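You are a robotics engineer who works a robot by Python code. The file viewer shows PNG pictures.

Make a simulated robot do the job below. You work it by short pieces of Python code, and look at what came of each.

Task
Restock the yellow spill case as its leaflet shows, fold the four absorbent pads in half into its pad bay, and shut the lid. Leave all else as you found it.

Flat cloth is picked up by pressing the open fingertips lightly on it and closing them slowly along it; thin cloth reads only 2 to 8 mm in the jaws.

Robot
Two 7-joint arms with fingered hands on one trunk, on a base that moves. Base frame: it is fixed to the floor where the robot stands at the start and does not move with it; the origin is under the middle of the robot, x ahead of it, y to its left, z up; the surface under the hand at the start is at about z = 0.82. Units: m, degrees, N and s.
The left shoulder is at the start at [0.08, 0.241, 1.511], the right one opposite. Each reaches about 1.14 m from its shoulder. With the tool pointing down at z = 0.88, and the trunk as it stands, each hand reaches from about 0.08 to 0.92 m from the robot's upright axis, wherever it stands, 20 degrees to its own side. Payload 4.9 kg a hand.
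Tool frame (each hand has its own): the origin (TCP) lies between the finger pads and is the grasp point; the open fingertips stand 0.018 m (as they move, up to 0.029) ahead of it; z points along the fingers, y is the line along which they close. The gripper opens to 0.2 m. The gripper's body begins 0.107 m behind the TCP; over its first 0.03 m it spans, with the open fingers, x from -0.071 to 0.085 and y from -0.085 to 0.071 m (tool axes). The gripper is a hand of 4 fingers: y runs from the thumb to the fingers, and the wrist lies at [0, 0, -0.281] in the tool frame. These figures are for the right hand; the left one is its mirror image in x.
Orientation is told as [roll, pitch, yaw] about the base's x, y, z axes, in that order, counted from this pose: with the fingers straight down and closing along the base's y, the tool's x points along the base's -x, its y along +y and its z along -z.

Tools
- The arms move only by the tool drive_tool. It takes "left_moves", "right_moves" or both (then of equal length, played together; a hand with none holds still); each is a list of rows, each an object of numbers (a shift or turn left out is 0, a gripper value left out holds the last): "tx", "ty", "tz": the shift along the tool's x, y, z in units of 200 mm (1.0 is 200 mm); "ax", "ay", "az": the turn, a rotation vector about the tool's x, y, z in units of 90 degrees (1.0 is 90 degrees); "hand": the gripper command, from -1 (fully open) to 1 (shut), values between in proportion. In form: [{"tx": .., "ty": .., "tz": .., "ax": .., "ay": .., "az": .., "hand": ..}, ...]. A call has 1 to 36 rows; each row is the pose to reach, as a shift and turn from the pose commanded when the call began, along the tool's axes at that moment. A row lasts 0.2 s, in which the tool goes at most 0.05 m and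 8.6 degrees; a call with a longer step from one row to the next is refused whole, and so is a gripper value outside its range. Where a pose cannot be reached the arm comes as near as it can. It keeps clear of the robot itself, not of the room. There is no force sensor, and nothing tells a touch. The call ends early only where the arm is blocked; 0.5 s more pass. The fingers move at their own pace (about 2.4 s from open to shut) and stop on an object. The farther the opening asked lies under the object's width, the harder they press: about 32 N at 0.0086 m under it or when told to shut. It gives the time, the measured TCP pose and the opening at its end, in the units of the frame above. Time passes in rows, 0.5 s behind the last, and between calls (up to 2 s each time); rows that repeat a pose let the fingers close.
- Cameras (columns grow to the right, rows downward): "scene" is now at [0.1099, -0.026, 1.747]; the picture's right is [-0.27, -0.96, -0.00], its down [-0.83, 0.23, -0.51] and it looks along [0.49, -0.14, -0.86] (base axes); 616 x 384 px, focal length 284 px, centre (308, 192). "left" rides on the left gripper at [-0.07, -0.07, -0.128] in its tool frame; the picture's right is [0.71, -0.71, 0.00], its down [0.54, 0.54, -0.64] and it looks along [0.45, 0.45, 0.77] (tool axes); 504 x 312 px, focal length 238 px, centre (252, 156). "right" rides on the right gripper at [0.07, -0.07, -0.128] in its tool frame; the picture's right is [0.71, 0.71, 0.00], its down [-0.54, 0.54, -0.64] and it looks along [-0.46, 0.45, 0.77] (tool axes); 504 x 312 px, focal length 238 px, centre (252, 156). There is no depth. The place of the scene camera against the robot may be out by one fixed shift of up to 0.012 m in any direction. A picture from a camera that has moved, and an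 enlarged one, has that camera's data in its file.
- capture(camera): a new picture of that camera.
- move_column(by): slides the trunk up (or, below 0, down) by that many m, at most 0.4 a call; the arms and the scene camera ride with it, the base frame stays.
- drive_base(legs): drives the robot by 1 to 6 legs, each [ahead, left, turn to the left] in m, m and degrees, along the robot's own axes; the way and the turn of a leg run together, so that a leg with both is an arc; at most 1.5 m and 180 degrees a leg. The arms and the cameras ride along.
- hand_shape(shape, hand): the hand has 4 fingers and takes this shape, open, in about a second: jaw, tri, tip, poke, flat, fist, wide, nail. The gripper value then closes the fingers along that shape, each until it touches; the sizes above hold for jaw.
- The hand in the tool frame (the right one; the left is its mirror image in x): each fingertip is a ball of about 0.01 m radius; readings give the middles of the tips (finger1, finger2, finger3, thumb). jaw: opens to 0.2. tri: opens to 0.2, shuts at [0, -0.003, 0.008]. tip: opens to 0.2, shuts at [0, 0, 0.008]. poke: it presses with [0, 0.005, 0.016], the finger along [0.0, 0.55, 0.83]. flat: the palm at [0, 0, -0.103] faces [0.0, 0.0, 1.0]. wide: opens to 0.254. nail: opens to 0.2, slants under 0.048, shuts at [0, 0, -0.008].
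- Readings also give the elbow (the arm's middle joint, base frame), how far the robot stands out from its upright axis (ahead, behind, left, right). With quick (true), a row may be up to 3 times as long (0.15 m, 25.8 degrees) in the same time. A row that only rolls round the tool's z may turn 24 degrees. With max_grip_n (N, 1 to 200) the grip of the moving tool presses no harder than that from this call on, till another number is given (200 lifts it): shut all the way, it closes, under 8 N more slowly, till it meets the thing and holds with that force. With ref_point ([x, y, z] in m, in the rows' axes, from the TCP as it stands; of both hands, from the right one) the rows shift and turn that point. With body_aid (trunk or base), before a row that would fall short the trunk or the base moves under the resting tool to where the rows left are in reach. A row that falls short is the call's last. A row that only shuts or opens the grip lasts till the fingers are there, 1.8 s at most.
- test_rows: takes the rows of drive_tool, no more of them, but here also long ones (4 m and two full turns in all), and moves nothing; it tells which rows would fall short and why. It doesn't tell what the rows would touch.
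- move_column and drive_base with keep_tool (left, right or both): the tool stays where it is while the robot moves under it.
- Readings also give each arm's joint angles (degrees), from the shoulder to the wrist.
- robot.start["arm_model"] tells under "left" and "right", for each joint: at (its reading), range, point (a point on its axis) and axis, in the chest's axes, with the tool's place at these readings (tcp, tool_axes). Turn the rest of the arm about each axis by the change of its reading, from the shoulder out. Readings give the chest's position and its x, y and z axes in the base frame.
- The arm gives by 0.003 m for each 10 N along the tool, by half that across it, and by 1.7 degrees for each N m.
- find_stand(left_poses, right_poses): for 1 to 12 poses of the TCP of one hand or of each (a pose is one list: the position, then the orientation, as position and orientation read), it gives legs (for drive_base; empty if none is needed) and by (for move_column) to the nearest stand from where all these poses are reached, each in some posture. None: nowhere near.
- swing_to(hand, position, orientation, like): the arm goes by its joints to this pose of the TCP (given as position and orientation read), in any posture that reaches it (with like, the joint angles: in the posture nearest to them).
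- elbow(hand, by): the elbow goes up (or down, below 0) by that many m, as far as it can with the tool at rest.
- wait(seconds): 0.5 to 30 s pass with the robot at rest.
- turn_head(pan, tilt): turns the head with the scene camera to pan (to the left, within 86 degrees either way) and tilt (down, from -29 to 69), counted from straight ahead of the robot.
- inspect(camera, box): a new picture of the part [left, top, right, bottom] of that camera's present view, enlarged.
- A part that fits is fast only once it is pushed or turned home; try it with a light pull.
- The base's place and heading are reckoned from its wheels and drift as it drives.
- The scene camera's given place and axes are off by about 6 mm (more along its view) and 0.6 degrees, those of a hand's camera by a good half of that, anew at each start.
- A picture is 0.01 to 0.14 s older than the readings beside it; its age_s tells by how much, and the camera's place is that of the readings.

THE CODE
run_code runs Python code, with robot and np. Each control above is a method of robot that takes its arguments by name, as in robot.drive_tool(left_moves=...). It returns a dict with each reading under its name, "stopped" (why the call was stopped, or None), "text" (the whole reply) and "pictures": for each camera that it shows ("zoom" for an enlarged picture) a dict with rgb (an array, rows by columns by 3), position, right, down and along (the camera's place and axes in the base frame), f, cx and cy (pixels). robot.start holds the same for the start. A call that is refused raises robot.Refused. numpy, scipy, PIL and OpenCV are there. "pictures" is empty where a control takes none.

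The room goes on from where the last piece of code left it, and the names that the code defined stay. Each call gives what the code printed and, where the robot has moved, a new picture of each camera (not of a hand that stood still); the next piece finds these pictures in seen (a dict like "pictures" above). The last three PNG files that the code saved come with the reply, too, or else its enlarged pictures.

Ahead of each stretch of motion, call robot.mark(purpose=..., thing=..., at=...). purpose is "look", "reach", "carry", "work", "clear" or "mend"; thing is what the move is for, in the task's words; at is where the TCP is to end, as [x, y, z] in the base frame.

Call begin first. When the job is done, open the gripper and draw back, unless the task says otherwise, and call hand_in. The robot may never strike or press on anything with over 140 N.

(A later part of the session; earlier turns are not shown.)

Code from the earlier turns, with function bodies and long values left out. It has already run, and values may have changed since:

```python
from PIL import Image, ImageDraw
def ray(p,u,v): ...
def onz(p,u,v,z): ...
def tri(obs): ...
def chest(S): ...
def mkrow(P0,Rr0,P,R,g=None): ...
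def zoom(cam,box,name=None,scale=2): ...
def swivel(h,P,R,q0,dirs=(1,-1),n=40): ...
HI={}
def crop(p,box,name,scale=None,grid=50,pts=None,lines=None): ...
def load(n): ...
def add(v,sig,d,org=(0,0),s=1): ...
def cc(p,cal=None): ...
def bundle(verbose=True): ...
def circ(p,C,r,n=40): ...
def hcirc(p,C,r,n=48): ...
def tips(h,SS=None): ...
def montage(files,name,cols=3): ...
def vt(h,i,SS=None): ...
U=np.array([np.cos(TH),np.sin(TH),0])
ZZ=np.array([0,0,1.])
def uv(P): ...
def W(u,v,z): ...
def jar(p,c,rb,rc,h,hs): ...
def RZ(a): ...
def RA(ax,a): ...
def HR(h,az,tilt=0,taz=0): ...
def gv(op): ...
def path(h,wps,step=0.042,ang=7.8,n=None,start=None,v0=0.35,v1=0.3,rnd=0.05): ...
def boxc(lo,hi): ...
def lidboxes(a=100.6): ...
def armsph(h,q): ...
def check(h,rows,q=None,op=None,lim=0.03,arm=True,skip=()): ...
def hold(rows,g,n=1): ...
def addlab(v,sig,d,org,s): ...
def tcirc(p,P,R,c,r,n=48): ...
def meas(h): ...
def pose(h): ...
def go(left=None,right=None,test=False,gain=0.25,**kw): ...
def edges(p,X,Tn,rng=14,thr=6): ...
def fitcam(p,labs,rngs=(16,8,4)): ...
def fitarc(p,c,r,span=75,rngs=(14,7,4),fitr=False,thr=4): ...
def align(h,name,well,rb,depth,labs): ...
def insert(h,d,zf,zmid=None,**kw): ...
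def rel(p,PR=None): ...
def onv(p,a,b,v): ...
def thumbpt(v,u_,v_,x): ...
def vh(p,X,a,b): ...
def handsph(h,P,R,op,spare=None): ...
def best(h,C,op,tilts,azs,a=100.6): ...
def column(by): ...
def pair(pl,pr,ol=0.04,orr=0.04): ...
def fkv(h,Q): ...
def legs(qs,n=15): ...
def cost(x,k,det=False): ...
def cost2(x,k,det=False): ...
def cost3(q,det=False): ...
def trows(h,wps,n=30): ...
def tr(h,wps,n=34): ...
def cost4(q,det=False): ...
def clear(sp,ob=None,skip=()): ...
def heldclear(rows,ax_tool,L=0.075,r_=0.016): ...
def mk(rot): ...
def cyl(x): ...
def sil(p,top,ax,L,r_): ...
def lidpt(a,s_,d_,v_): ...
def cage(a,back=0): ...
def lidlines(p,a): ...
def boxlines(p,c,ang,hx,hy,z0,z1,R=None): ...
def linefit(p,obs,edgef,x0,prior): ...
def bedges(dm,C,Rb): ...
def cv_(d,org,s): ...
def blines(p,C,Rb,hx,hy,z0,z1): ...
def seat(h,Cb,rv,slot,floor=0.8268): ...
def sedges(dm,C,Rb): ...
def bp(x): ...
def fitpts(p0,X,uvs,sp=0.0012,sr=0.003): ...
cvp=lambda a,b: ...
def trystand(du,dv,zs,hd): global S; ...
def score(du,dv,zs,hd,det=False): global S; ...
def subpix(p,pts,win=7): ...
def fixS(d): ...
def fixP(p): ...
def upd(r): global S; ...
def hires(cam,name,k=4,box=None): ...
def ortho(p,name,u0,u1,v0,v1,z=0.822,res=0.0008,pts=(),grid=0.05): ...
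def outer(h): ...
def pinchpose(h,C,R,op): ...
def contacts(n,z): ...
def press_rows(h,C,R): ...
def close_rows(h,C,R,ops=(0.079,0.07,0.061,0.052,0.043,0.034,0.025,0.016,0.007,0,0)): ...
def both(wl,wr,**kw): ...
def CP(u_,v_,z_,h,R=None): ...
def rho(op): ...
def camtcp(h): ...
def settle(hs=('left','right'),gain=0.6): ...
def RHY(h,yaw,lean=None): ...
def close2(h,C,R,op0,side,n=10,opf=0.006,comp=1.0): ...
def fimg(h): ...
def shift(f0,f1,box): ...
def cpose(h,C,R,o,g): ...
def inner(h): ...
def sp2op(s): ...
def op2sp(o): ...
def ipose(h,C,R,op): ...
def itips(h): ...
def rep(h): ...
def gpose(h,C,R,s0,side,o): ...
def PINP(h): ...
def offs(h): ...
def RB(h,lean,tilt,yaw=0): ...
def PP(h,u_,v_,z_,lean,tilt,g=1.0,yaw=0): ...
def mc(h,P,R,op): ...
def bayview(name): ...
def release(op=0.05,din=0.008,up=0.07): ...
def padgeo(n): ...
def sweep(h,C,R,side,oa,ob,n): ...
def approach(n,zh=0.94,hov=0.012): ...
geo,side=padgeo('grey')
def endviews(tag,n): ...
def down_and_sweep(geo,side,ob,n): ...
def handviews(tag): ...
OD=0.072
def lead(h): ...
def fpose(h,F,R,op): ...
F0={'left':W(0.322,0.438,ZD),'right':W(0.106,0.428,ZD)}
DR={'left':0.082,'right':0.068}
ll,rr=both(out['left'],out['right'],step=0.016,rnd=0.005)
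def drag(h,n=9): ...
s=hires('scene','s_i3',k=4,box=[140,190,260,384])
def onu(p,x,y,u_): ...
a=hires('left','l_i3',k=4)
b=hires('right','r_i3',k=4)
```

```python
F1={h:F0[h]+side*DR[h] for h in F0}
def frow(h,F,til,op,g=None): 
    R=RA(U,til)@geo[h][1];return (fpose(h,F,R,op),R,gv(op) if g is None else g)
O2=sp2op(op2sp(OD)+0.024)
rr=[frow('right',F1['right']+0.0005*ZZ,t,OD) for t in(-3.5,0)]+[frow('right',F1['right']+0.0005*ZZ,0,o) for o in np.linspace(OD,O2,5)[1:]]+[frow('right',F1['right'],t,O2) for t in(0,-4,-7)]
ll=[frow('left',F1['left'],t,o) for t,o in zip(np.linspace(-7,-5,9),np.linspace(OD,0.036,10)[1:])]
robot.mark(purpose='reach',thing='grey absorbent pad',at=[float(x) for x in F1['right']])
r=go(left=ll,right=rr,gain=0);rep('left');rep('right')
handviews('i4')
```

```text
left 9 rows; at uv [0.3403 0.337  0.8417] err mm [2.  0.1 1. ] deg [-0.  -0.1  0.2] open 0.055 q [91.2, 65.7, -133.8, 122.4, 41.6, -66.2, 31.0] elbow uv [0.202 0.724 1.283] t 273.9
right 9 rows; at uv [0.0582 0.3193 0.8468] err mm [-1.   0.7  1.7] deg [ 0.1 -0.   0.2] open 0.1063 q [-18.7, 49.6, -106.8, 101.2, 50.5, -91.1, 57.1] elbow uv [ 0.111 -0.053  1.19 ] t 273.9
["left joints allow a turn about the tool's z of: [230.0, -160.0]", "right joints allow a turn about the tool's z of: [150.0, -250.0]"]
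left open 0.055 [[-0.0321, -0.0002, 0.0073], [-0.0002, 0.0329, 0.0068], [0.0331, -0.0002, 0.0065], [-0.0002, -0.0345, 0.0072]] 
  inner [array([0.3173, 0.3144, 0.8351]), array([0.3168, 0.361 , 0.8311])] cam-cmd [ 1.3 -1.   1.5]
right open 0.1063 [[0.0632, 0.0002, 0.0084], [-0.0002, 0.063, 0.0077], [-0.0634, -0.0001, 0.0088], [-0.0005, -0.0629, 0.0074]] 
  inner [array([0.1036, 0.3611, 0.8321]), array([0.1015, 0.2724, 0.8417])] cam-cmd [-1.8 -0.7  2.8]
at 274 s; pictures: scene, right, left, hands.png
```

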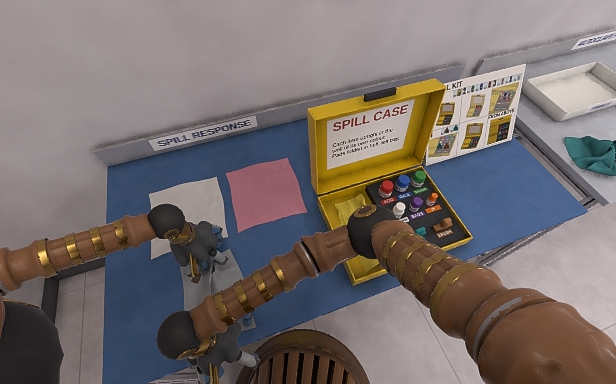

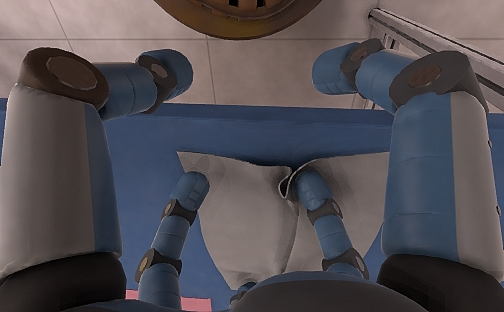

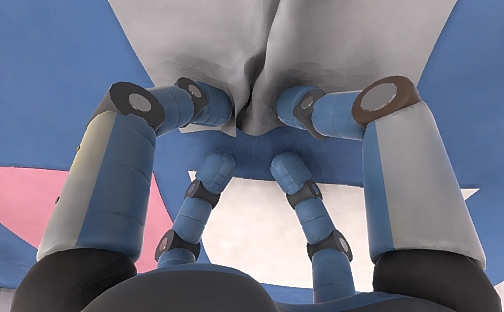

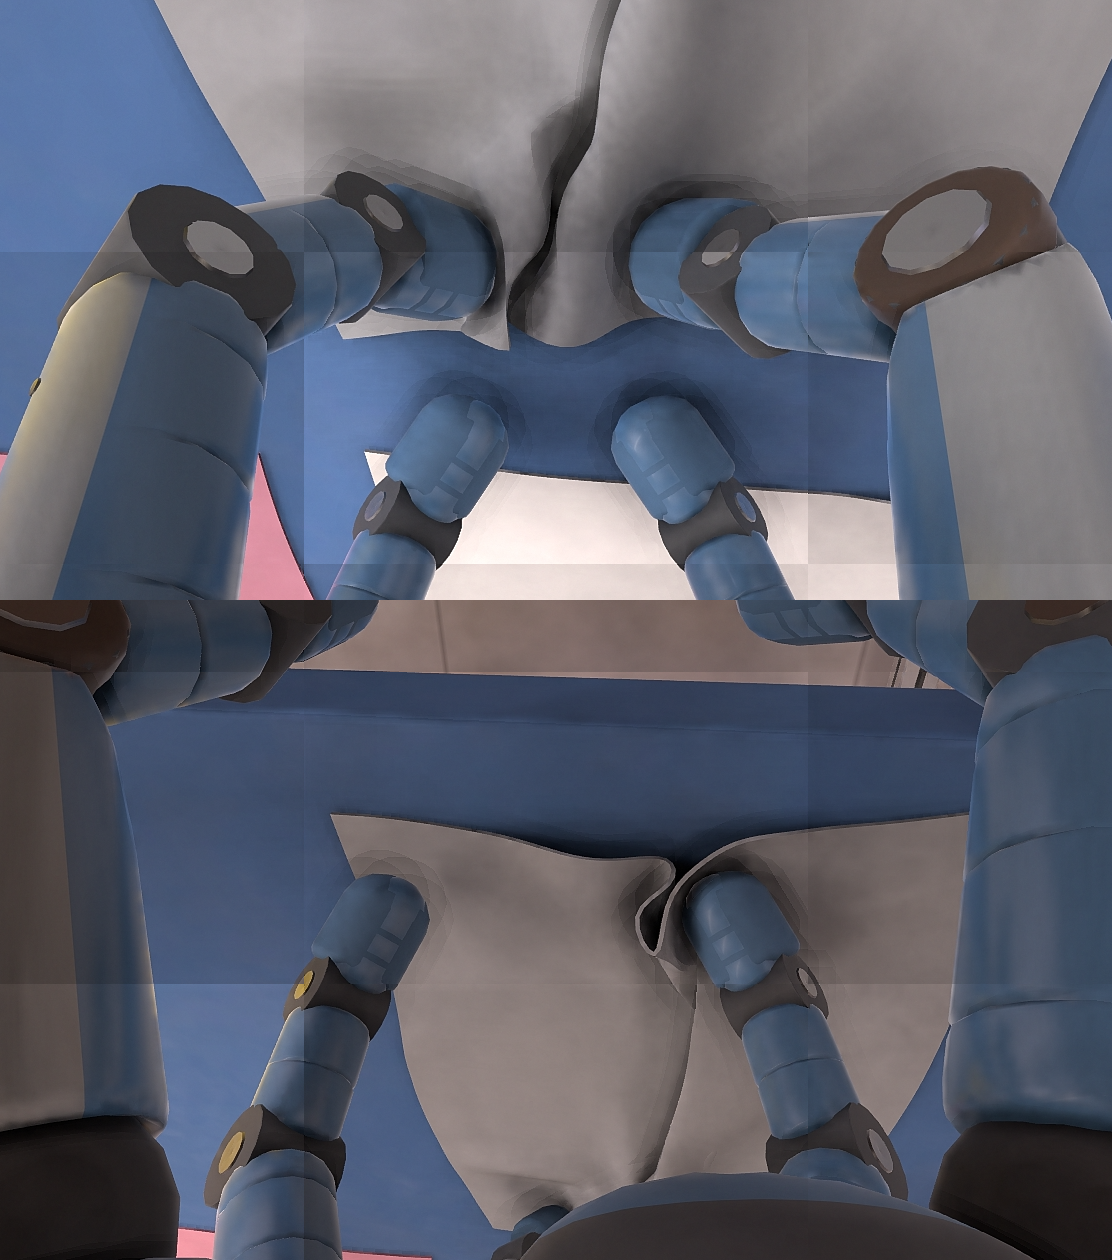

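```python
rr=[frow('right',F1['right']+0.0005*ZZ,t,o) for t,o in zip(np.r_[[-7]*17,np.linspace(-7,-4,6)],np.linspace(O2,0.014,24)[1:])]
rr+=[frow('right',F1['right'],-4,0.014,1.0)]
ll=[frow('left',F1['left'],-4,0.032,1.0)]
r=go(left=ll,right=rr,gain=0);rep('left');rep('right')
handviews('i5')
```

```text
left 24 rows; at uv [0.3375 0.3374 0.8414] err mm [ 0.6 -0.8  1.2] deg [-0.1  0.2  0.1] open 0.0292 q [90.5, 65.6, -133.8, 122.4, 41.5, -67.4, 31.5] elbow uv [0.207 0.725 1.279] t 280.2
right 24 rows; at uv [0.0912 0.3502 0.8446] err mm [-1.4  0.9  5.3] deg [0.2 0.1 0.3] open 0.0002 q [-21.1, 50.1, -103.1, 95.9, 51.4, -87.3, 52.9] elbow uv [ 0.117 -0.042  1.2  ] t 280.2
["left joints allow a turn about the tool's z of: [230.0, -150.0]", "right joints allow a turn about the tool's z of: [150.0, -240.0]"]
left open 0.0292 [[-0.0197, 0.0003, 0.0057], [0.0006, 0.0194, 0.006], [0.0199, -0.0002, 0.0056], [0.0002, -0.0227, 0.0063]] 
  inner [array([0.3238, 0.3232, 0.836 ]), array([0.3223, 0.3534, 0.8332])] cam-cmd [ 1.7 -0.8  1.7]
right open 0.0002 [[0.0092, 0.001, 0.0128], [-0.0002, 0.0155, 0.0097], [-0.0115, 0.0, 0.0119], [0.0002, -0.0105, 0.0129]] 
  inner [array([0.1021, 0.3601, 0.8337]), array([0.0986, 0.3411, 0.8329])] cam-cmd [-0.1 -1.2  5.9]
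at 281 s; pictures: scene, right, left, hands.png
```

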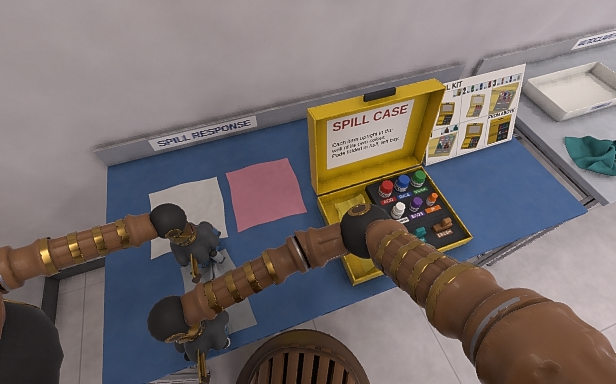

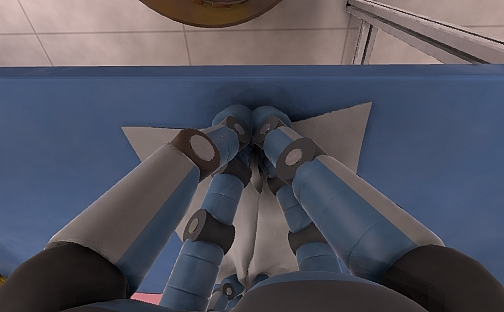

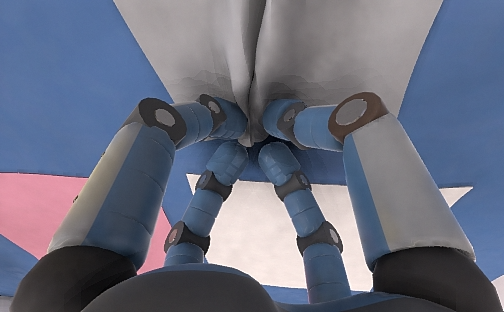

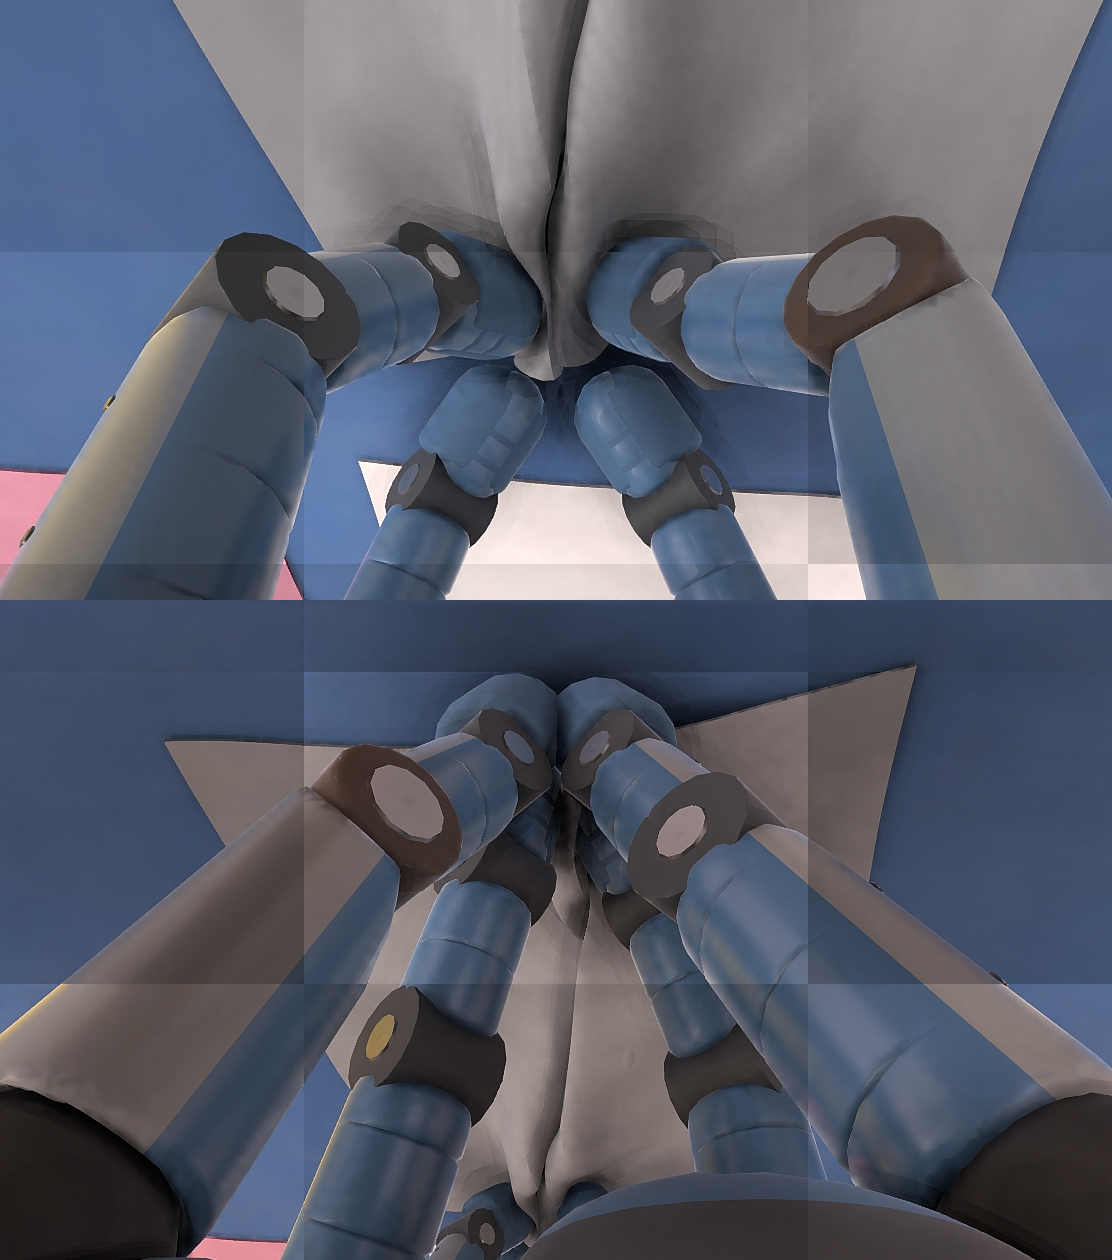

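```python
OFF={h:offs(h) for h in('left','right')};print(OFF,uv(PINP('left')),uv(PINP('right')))
PL,RL_=pose('left');PR_,RR_=pose('right')
wl=[PP('left',0.322,0.338,0.88,3,0)];wr=[PP('right',0.102,0.346,0.88,-1,0)]
robot.mark(purpose='carry',thing='grey absorbent pad',at=[float(x) for x in wr[-1][0]])
ll,rr=both(wl,wr,step=0.012)
ll=[(PL,RL_,1.0)]*2+ll;rr=[(PR_+0.002*ZZ,RR_,1.0),(PR_+0.003*ZZ,RR_,1.0)]+rr
r=go(left=ll,right=rr,gain=0,max_grip_n=6);rep('left');rep('right')
handviews('i6')
zoom('scene',[150,220,270,384],'z1',scale=2)
```

```text
{'left': array([-0.0098, -0.0112,  0.006 ]), 'right': array([-0.0058,  0.0078,  0.0108])} [0.323  0.3383 0.8346] [0.1004 0.3506 0.8333]
left 8 rows; at uv [0.3371 0.3365 0.8879] err mm [ 0.6 -0.5  1.1] deg [-0.4 -0.  -0.2] open 0.0198 q [88.5, 67.4, -130.0, 127.7, 43.4, -75.7, 36.1] elbow uv [0.225 0.722 1.295] t 283.0
right 8 rows; at uv [0.0925 0.3453 0.8916] err mm [-0.1  0.7  0.6] deg [-0.1  0.2 -0. ] open 0.0002 q [-16.8, 52.0, -103.1, 104.5, 51.1, -88.7, 53.9] elbow uv [ 0.127 -0.068  1.207] t 283.0
["left joints allow a turn about the tool's z of: [240.0, -150.0]", "right joints allow a turn about the tool's z of: [150.0, -250.0]"]
left open 0.0198 [[-0.0147, -0.0001, 0.0058], [0.0005, 0.0126, 0.0044], [0.0115, 0.0001, 0.0057], [-0.0001, -0.0169, 0.005]] 
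  inner [array([0.3269, 0.3261, 0.8816]), array([0.3253, 0.3484, 0.8822])] cam-cmd [-0.5  0.7  0.8]
right open 0.0002 [[0.0092, 0.001, 0.0128], [0.0003, 0.0154, 0.0106], [-0.0113, -0.0006, 0.013], [0.0003, -0.0098, 0.0125]] 
  inner [array([0.103 , 0.3564, 0.8808]), array([0.0998, 0.3369, 0.8785])] cam-cmd [ 1.6 -0.5  1.6]
at 285 s; pictures: scene, right, left, hands.png, z1.png
```

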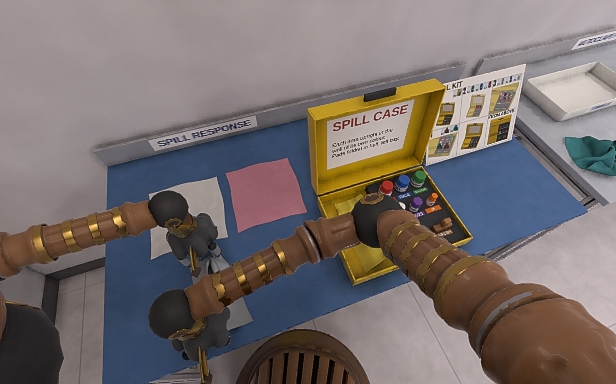

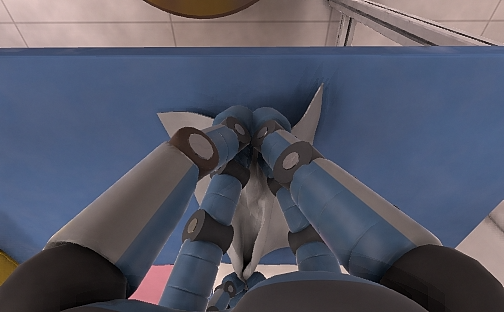

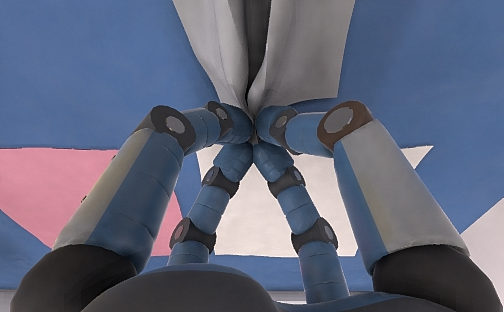

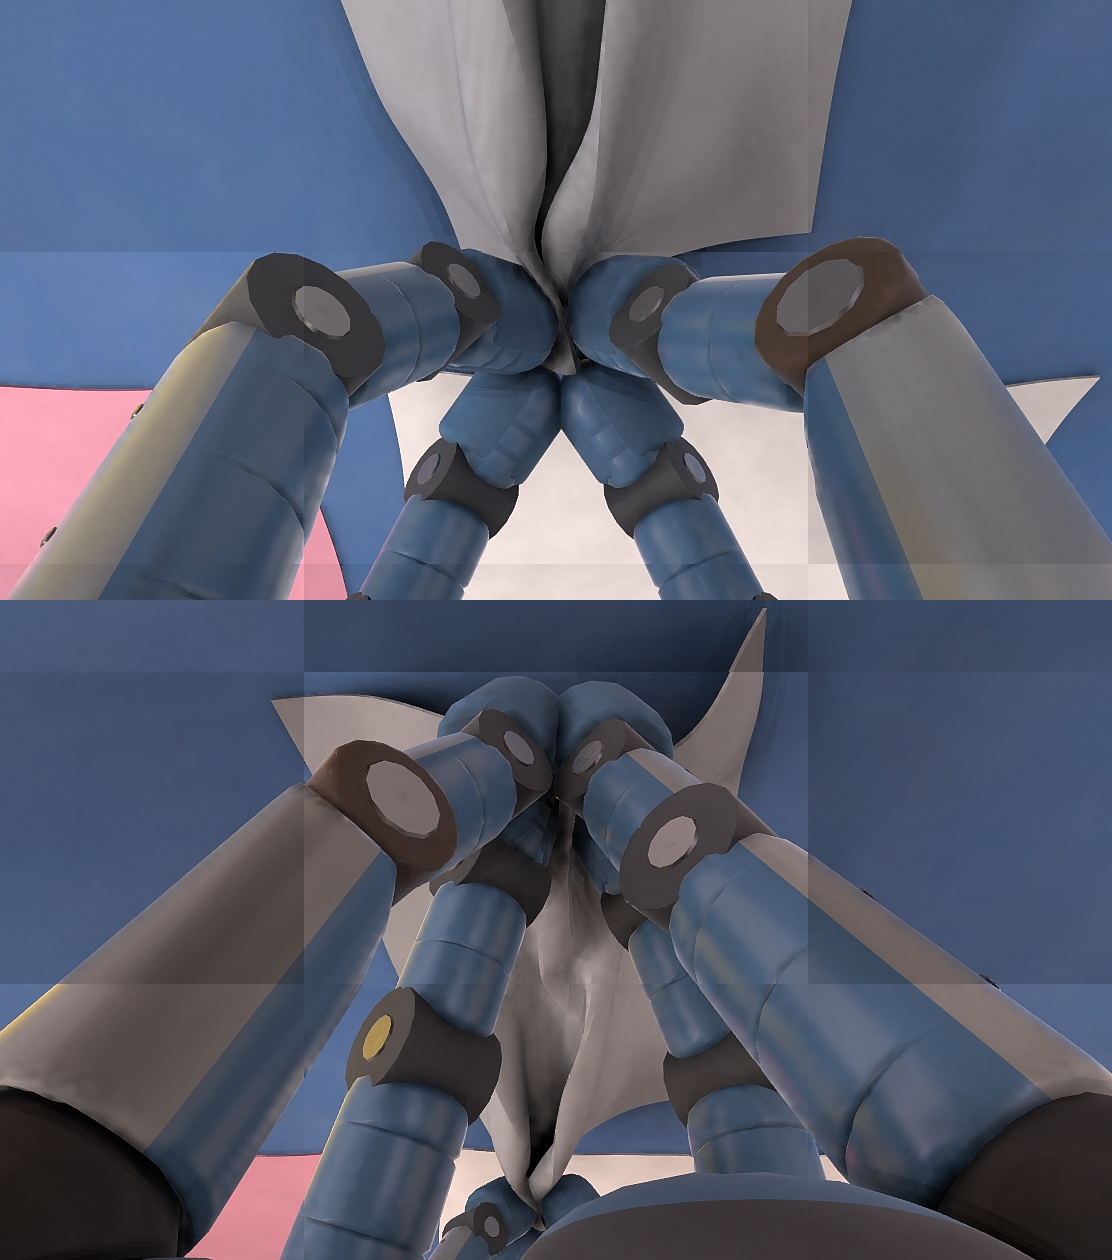

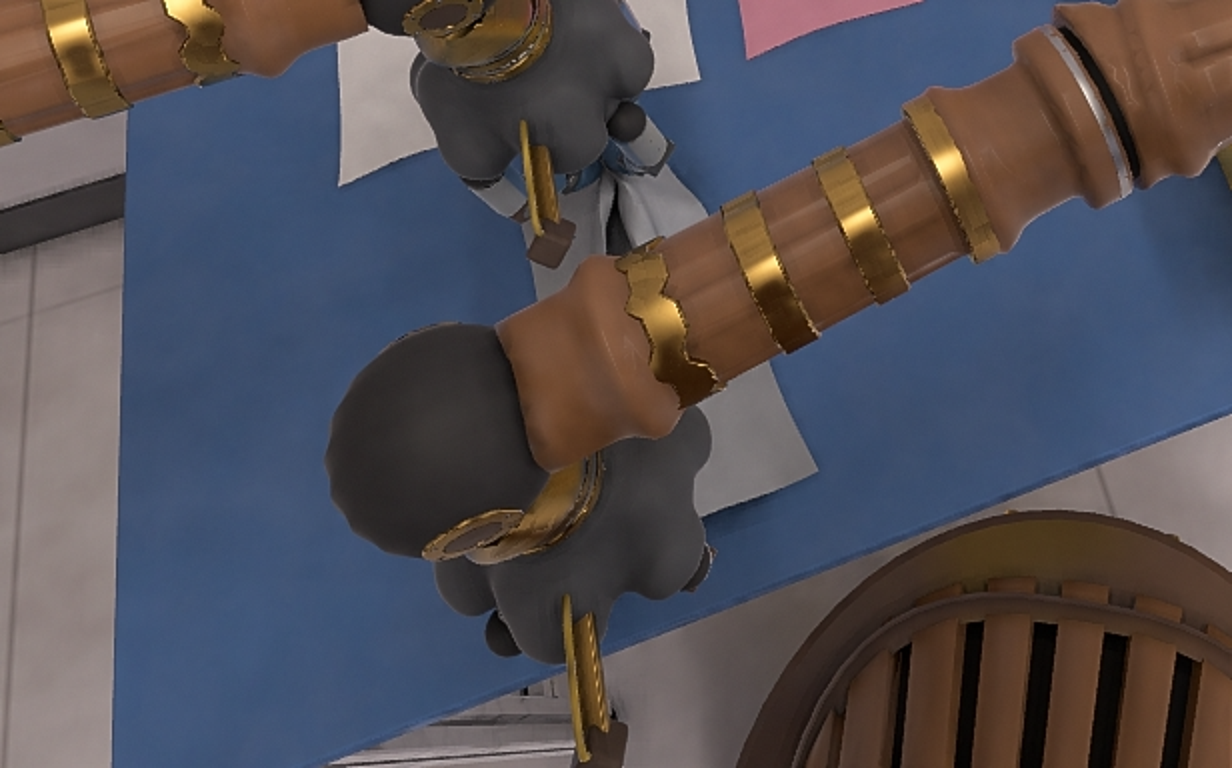

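```python
OFF={h:offs(h) for h in('left','right')};print(OFF)
def laypath(first,uL=0.360,uR=0.144,vend=-0.195,zend=0.861,le=12,lr=-3,step=0.03):
    way=[(0.03,0.918,8,0,0,-0.008),(-0.075,0.897,le+1,lr+2,5,-0.006),(-0.122,zend+0.003,le,lr,7,0),(vend,zend,le,lr,6,0)]
    wl=first['left']+[PP('left',uL+d,v_,z_,a,ti) for v_,z_,a,b,ti,d in way];wr=first['right']+[PP('right',uR+d,v_,z_,b,ti) for v_,z_,a,b,ti,d in way]
    A,B=both(wl[:-3],wr[:-3],step=step,rnd=0.03,v1=0.7)
    st=lambda X:(X[-1][0],X[-1][1])
    a=path('left',wl[-3:],start=st(A),step=0.021,rnd=0.014,v0=1);b=path('right',wr[-3:],start=st(B),step=0.021,rnd=0.014,v0=1);n=max(len(a),len(b))
    return A+path('left',wl[-3:],start=st(A),step=0.021,rnd=0.014,v0=1,n=n),B+path('right',wr[-3:],start=st(B),step=0.021,rnd=0.014,v0=1,n=n)
first={'left':[PP('left',0.332,0.30,0.945,4,0)],'right':[PP('right',0.110,0.305,0.945,-1,0)]}
ll,rr=laypath(first,step=0.035)
check('left',ll,op=0.012);check('right',rr,op=0.01);pair(ll,rr,0.014,0.01)
check('left',ll[-1:],op=0.045);check('right',rr[-1:],op=0.045)
print([round(float(np.linalg.norm((a[0]+a[1]@OFF['left'])-(b[0]+b[1]@OFF['right']))),3) for a,b in zip(ll,rr)])
print([uv(x[0]+x[1]@OFF['right'])[1:].round(3).tolist() for x in rr])
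go(left=ll,right=rr,test=True)
```

```text
{'left': array([-0.0074, -0.0085,  0.0054]), 'right': array([-0.0055,  0.0074,  0.0118])}
left 24 rows; close: {'lid_L': (0.015, 17), 'lid_B': (0.012, 21), 'table': (0.027, 23), 'cL': (0.011, 16), 'cB': (0.007, 21), 'foam': (0.022, 23), 'acidB': (0.029, 23), 'acidC': (0.029, 23)} ik err 0.0 q [ -1.  57. -88.  65.  48. -85.  52.] elbow [0.32 0.18 1.25]
right 24 rows; close: {'cL': (0.017, 16), 'cF': (0.007, 23), 'foam': (0.026, 23)} ik err 0.0 q [  52.   79. -131.  114.   67.  -57.   -1.] elbow [-0.11 -0.46  1.38]
arms apart (0.036, 19)
left 1 rows; close: {'lid_B': (0.001, 0), 'table': (0.024, 0), 'cB': (-0.004, 0), 'foam': (0.01, 0), 'acidB': (0.025, 0), 'acidC': (0.028, 0)} ik err 0.0 q [  -1.   64. -100.   65.   59.  -79.   56.] elbow [0.33 0.16 1.29]
right 1 rows; close: {'cF': (-0.005, 0), 'foam': (0.014, 0), 'scr': (0.028, 0)} ik err 0.0 q [  52.   79. -131.  114.   67.  -57.   -1.] elbow [-0.11 -0.46  1.38]
[0.224, 0.223, 0.222, 0.221, 0.22, 0.22, 0.219, 0.218, 0.217, 0.217, 0.216, 0.216, 0.216, 0.216, 0.216, 0.216, 0.216, 0.216, 0.216, 0.216, 0.216, 0.216, 0.216, 0.216]
[[0.337, 0.894], [0.321, 0.919], [0.296, 0.94], [0.262, 0.941], [0.228, 0.937], [0.194, 0.934], [0.16, 0.931], [0.126, 0.927], [0.093, 0.924], [0.059, 0.921], [0.03, 0.918], [0.011, 0.914], [-0.008, 0.91], [-0.027, 0.907], [-0.046, 0.903], [-0.065, 0.899], [-0.083, 0.891], [-0.099, 0.88], [-0.115, 0.869], [-0.134, 0.864], [-0.153, 0.863], [-0.172, 0.862], [-0.186, 0.861], [-0.195, 0.861]]
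24 rows: every row is in reach
left fingertips at the last pose, as now bent (base frame): [[0.387, -0.149, 0.86], [0.406, -0.143, 0.865], [0.403, -0.129, 0.867], [0.383, -0.127, 0.861]]
right fingertips at the last pose, as now bent (base frame): [[0.155, -0.167, 0.862], [0.171, -0.161, 0.865], [0.171, -0.179, 0.86], [0.156, -0.181, 0.862]]
at 287 s; pictures: scene
```

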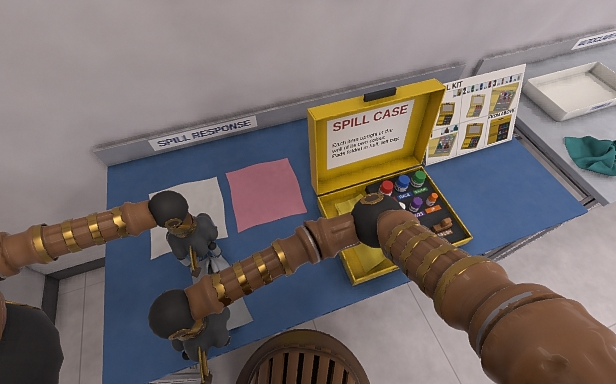

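```python
robot.mark(purpose='carry',thing='grey absorbent pad',at=[float(x) for x in rr[-1][0]])
r=go(left=ll[:11],right=rr[:11],gain=0.4);rep('left');rep('right')
handviews('i7')
zoom('scene',[250,190,370,320],'z1',scale=2)
```

```text
left 11 rows; at uv [0.3627 0.0264 0.9264] err mm [ 0.3 -2.9  1.5] deg [-0.   0.2  0.2] open 0.0175 q [43.3, 54.1, -103.9, 111.0, 44.0, -92.8, 53.9] elbow uv [0.355 0.442 1.221] t 289.9
right 11 rows; at uv [0.1275 0.0288 0.93  ] err mm [0.6 0.2 0.2] deg [ 0.1  0.1 -0.1] open 0.0002 q [29.1, 67.8, -122.5, 128.3, 52.1, -81.0, 36.4] elbow uv [ 0.03  -0.364  1.301] t 289.9
["left joints allow a turn about the tool's z of: [260.0, -160.0]", "right joints allow a turn about the tool's z of: [180.0, -240.0]"]
left open 0.0175 [[-0.0147, -0.0001, 0.0058], [0.0005, 0.0126, 0.0044], [0.0111, 0.0012, 0.0036], [-0.0003, -0.0156, 0.0058]] 
  inner [array([0.3532, 0.016 , 0.9192]), array([0.3523, 0.0371, 0.9191])] cam-cmd [ 1.7 -1.8  1.1]
right open 0.0002 [[0.0092, 0.001, 0.0128], [0.0003, 0.0154, 0.0106], [-0.0113, -0.0006, 0.013], [0.0003, -0.0098, 0.0125]] 
  inner [array([0.1382, 0.0399, 0.9194]), array([0.1351, 0.0204, 0.917 ])] cam-cmd [ 1.1 -0.9 -0.3]
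at 291 s; pictures: scene, right, left, hands.png, z1.png
```

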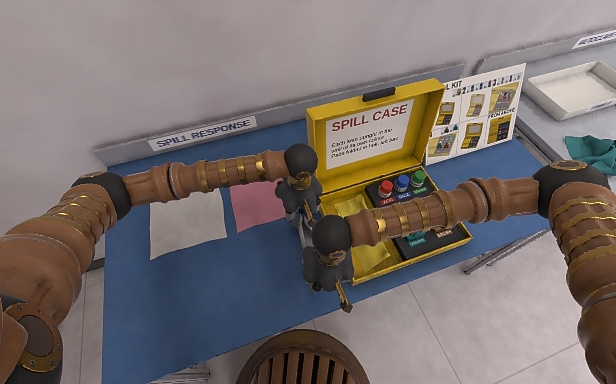

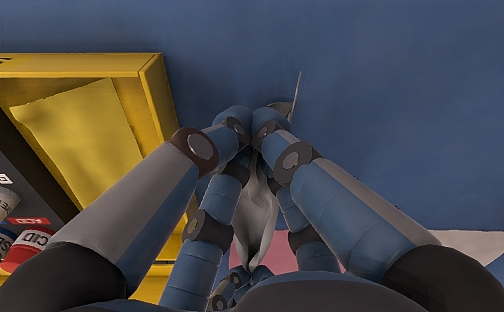

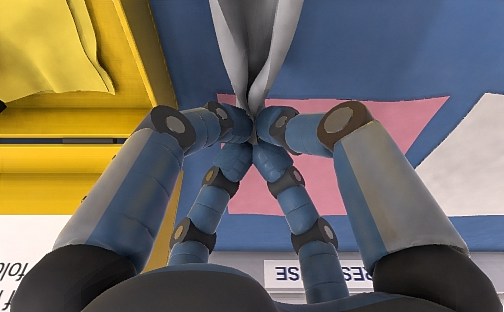

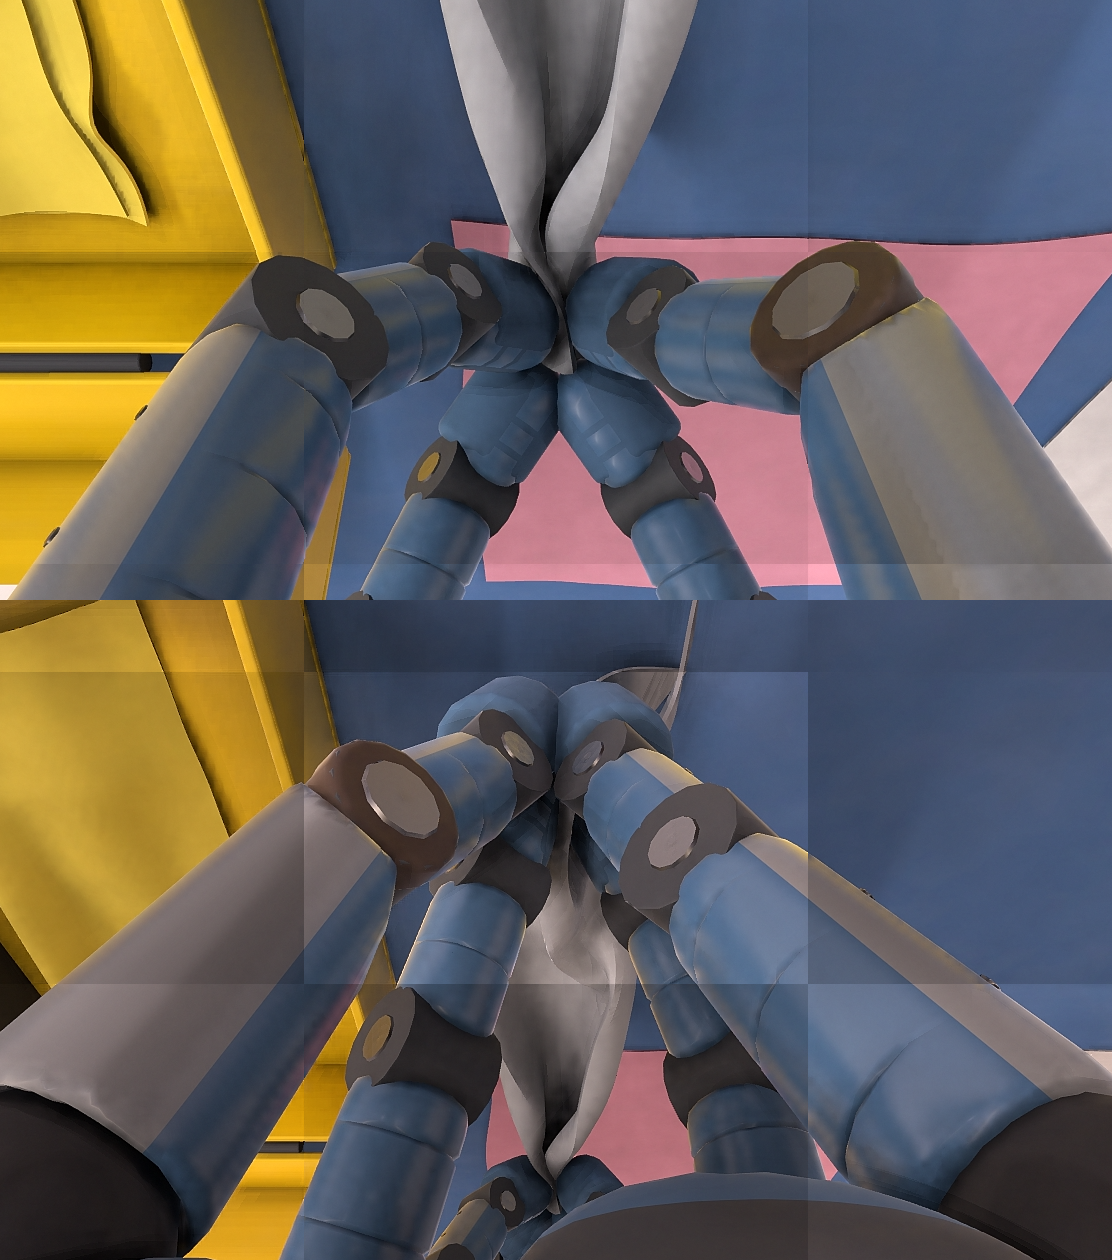

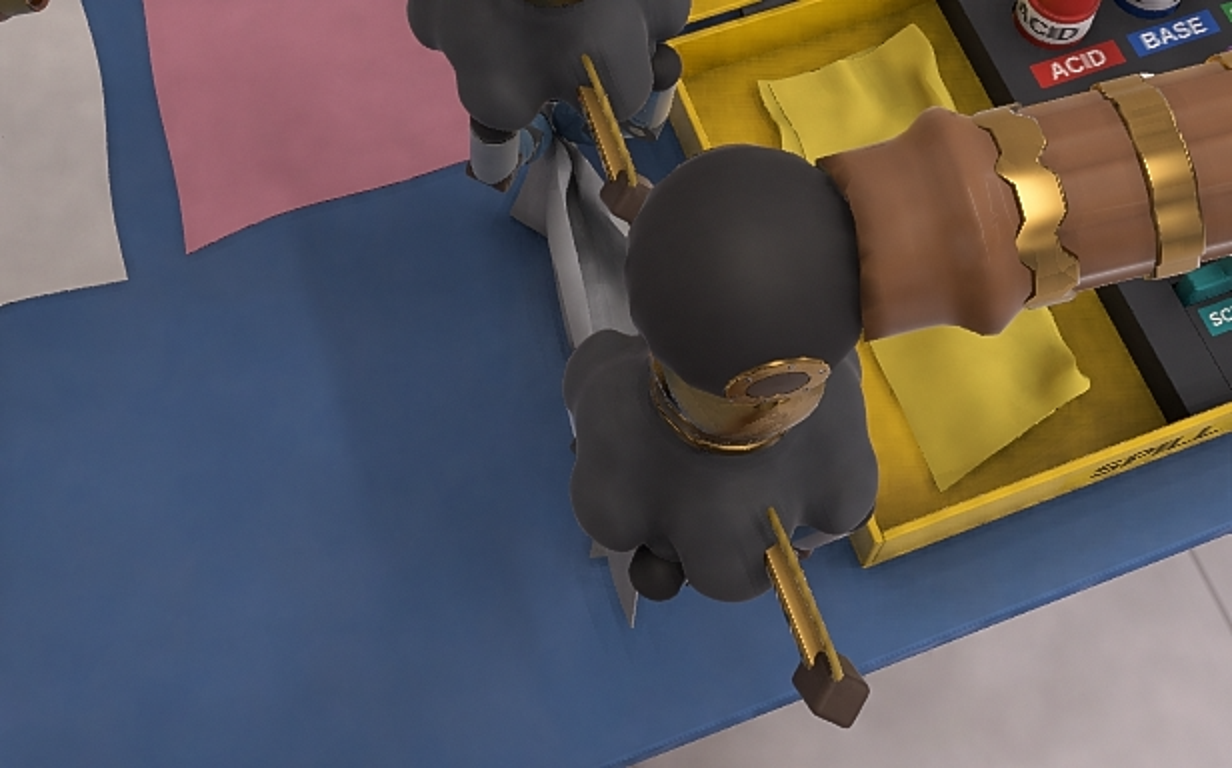

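```python
s=cc(hires('scene','s_i7',k=4,box=[260,190,380,320]));b=rel(hires('right','r_i7',k=4),meas('right'))
Image.fromarray(s['rgb']).crop((1150,1050,1350,1250)).resize((800,800),Image.BICUBIC).save('sc.png')
Image.fromarray(b['rgb']).crop((950,200,1350,600)).resize((800,800),Image.BICUBIC).save('rh.png')
montage(['sc','rh'],'mm',cols=2)
```

```text
at 294 s; pictures: mm.png
```

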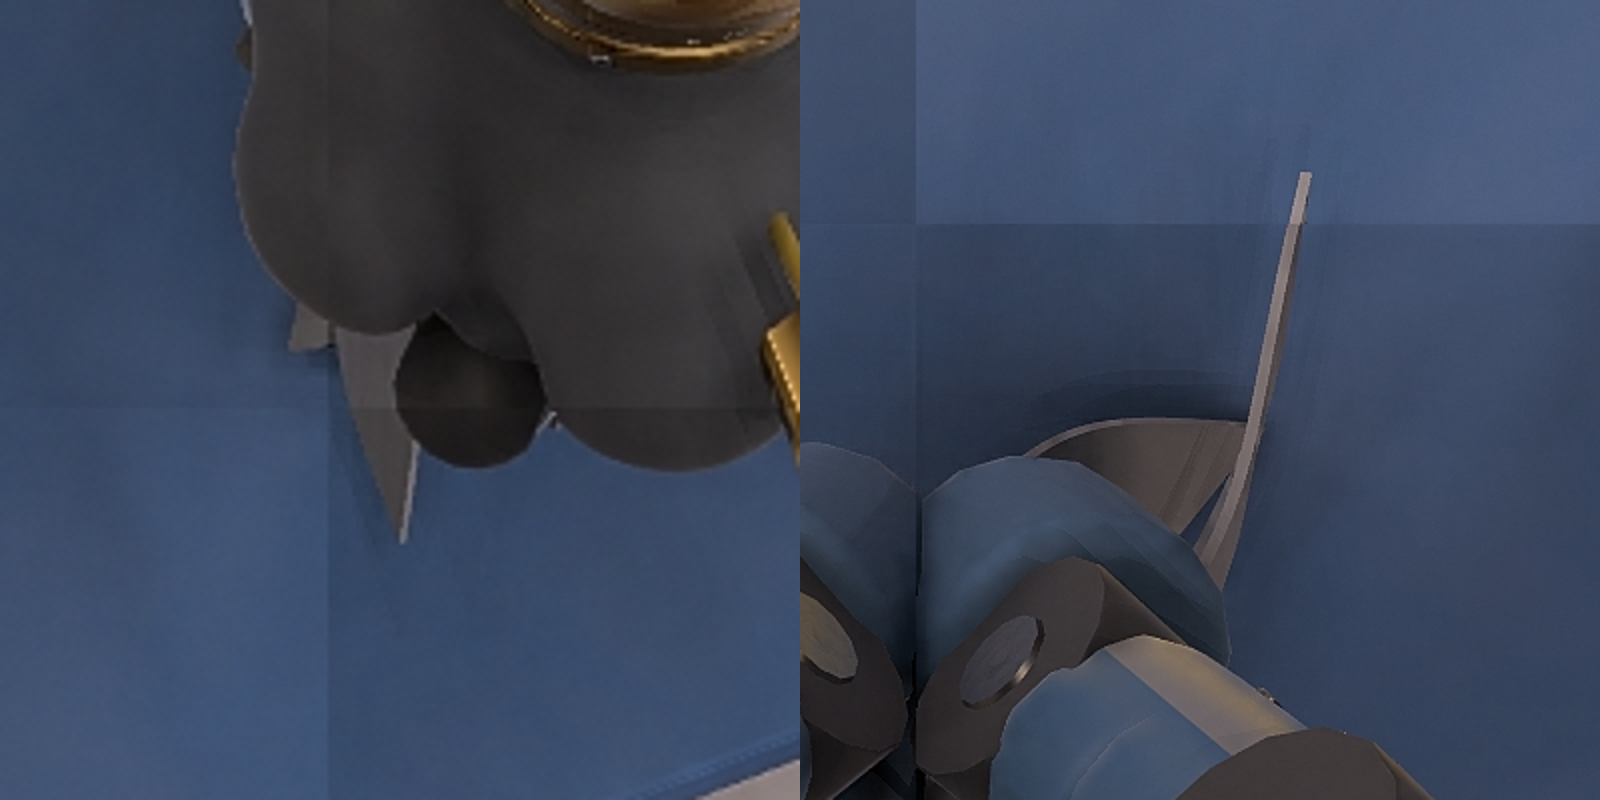

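```python
X,e=tri([(s,1150+403/4,1050+542/4),(b,950+505/2,200+173/2)]);print('upper',uv(X),e)
X2,e=tri([(s,1150+289/4,1050+350/4),(b,950+463/2,200+425/2)]);print('lower',uv(X2),e)
uR=float(np.clip(0.1365+(0.112-uv(X)[0]),0.144,0.154));uL=0.361;print(uR)
def laypath2(uL,uR,vend=-0.195,zend=0.861,le=12,lr=-3):
    way=[(-0.02,0.910,10,0,2,-0.004,0),(-0.075,0.897,le+1,lr+2,5,-0.004,0),(-0.122,zend+0.003,le,lr,7,0,0),(vend,zend,le,lr,6,0,0)]
    return both([PP('left',uL+d,v_,z_,a,ti) for v_,z_,a,b,ti,d,e in way],[PP('right',uR+e,v_,z_,b,ti) for v_,z_,a,b,ti,d,e in way],step=0.021,rnd=0.014)
ll,rr=laypath2(uL,uR)
check('left',ll,op=0.012,lim=0.015);check('right',rr,op=0.01,lim=0.015)
r=go(left=ll,right=rr,gain=0.3);rep('left');rep('right')
bayview('s_i8');handviews('i8')
```

```text
upper [0.106  0.0707 0.8519] [0.0007, 0.0007]
lower [0.1535 0.0761 0.8189] [0.0007, 0.0007]
0.144
left 13 rows; close: {'lid_L': (0.013, 6), 'lid_B': (0.011, 10), 'cL': (0.011, 5), 'cB': (0.006, 11)} ik err 0.0 q [ -0.  57. -88.  65.  47. -86.  52.] elbow [0.32 0.18 1.25]
right 13 rows; close: {'cF': (0.007, 12)} ik err 0.0 q [  52.   79. -131.  115.   66.  -58.   -1.] elbow [-0.11 -0.46  1.38]
left 13 rows; at uv [ 0.3699 -0.1965  0.8663] err mm [-1.   0.1 -2.2] deg [ 0.1 -0.  -0. ] open 0.0175 q [1.2, 56.3, -88.0, 67.1, 46.4, -86.4, 51.8] elbow uv [0.315 0.177 1.243] t 299.6
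right 13 rows; at uv [ 0.1363 -0.1959  0.8757] err mm [0.8 1.7 2.6] deg [ 0.1  0.1 -0.1] open 0.0002 q [51.7, 78.5, -130.3, 115.6, 65.8, -58.6, 0.2] elbow uv [-0.112 -0.463  1.374] t 299.6
["left joints allow a turn about the tool's z of: [230.0, -140.0]", "right joints allow a turn about the tool's z of: [230.0, -180.0]"]
left open 0.0175 [[-0.0147, -0.0001, 0.0058], [0.0005, 0.0126, 0.0044], [0.0111, 0.0012, 0.0036], [-0.0003, -0.0156, 0.0058]] 
  inner [array([ 0.3608, -0.2059,  0.8574]), array([ 0.3601, -0.1849,  0.8595])] cam-cmd [ 0.5  0.7 -0.6]
right open 0.0002 [[0.0092, 0.001, 0.0128], [0.0003, 0.0154, 0.0106], [-0.0113, -0.0006, 0.013], [0.0003, -0.0098, 0.0125]] 
  inner [array([ 0.1464, -0.1837,  0.8658]), array([ 0.1431, -0.2029,  0.8615])] cam-cmd [ 0.  -0.5  2.5]
at 302 s; pictures: scene, right, left, or.png, hands.png
```

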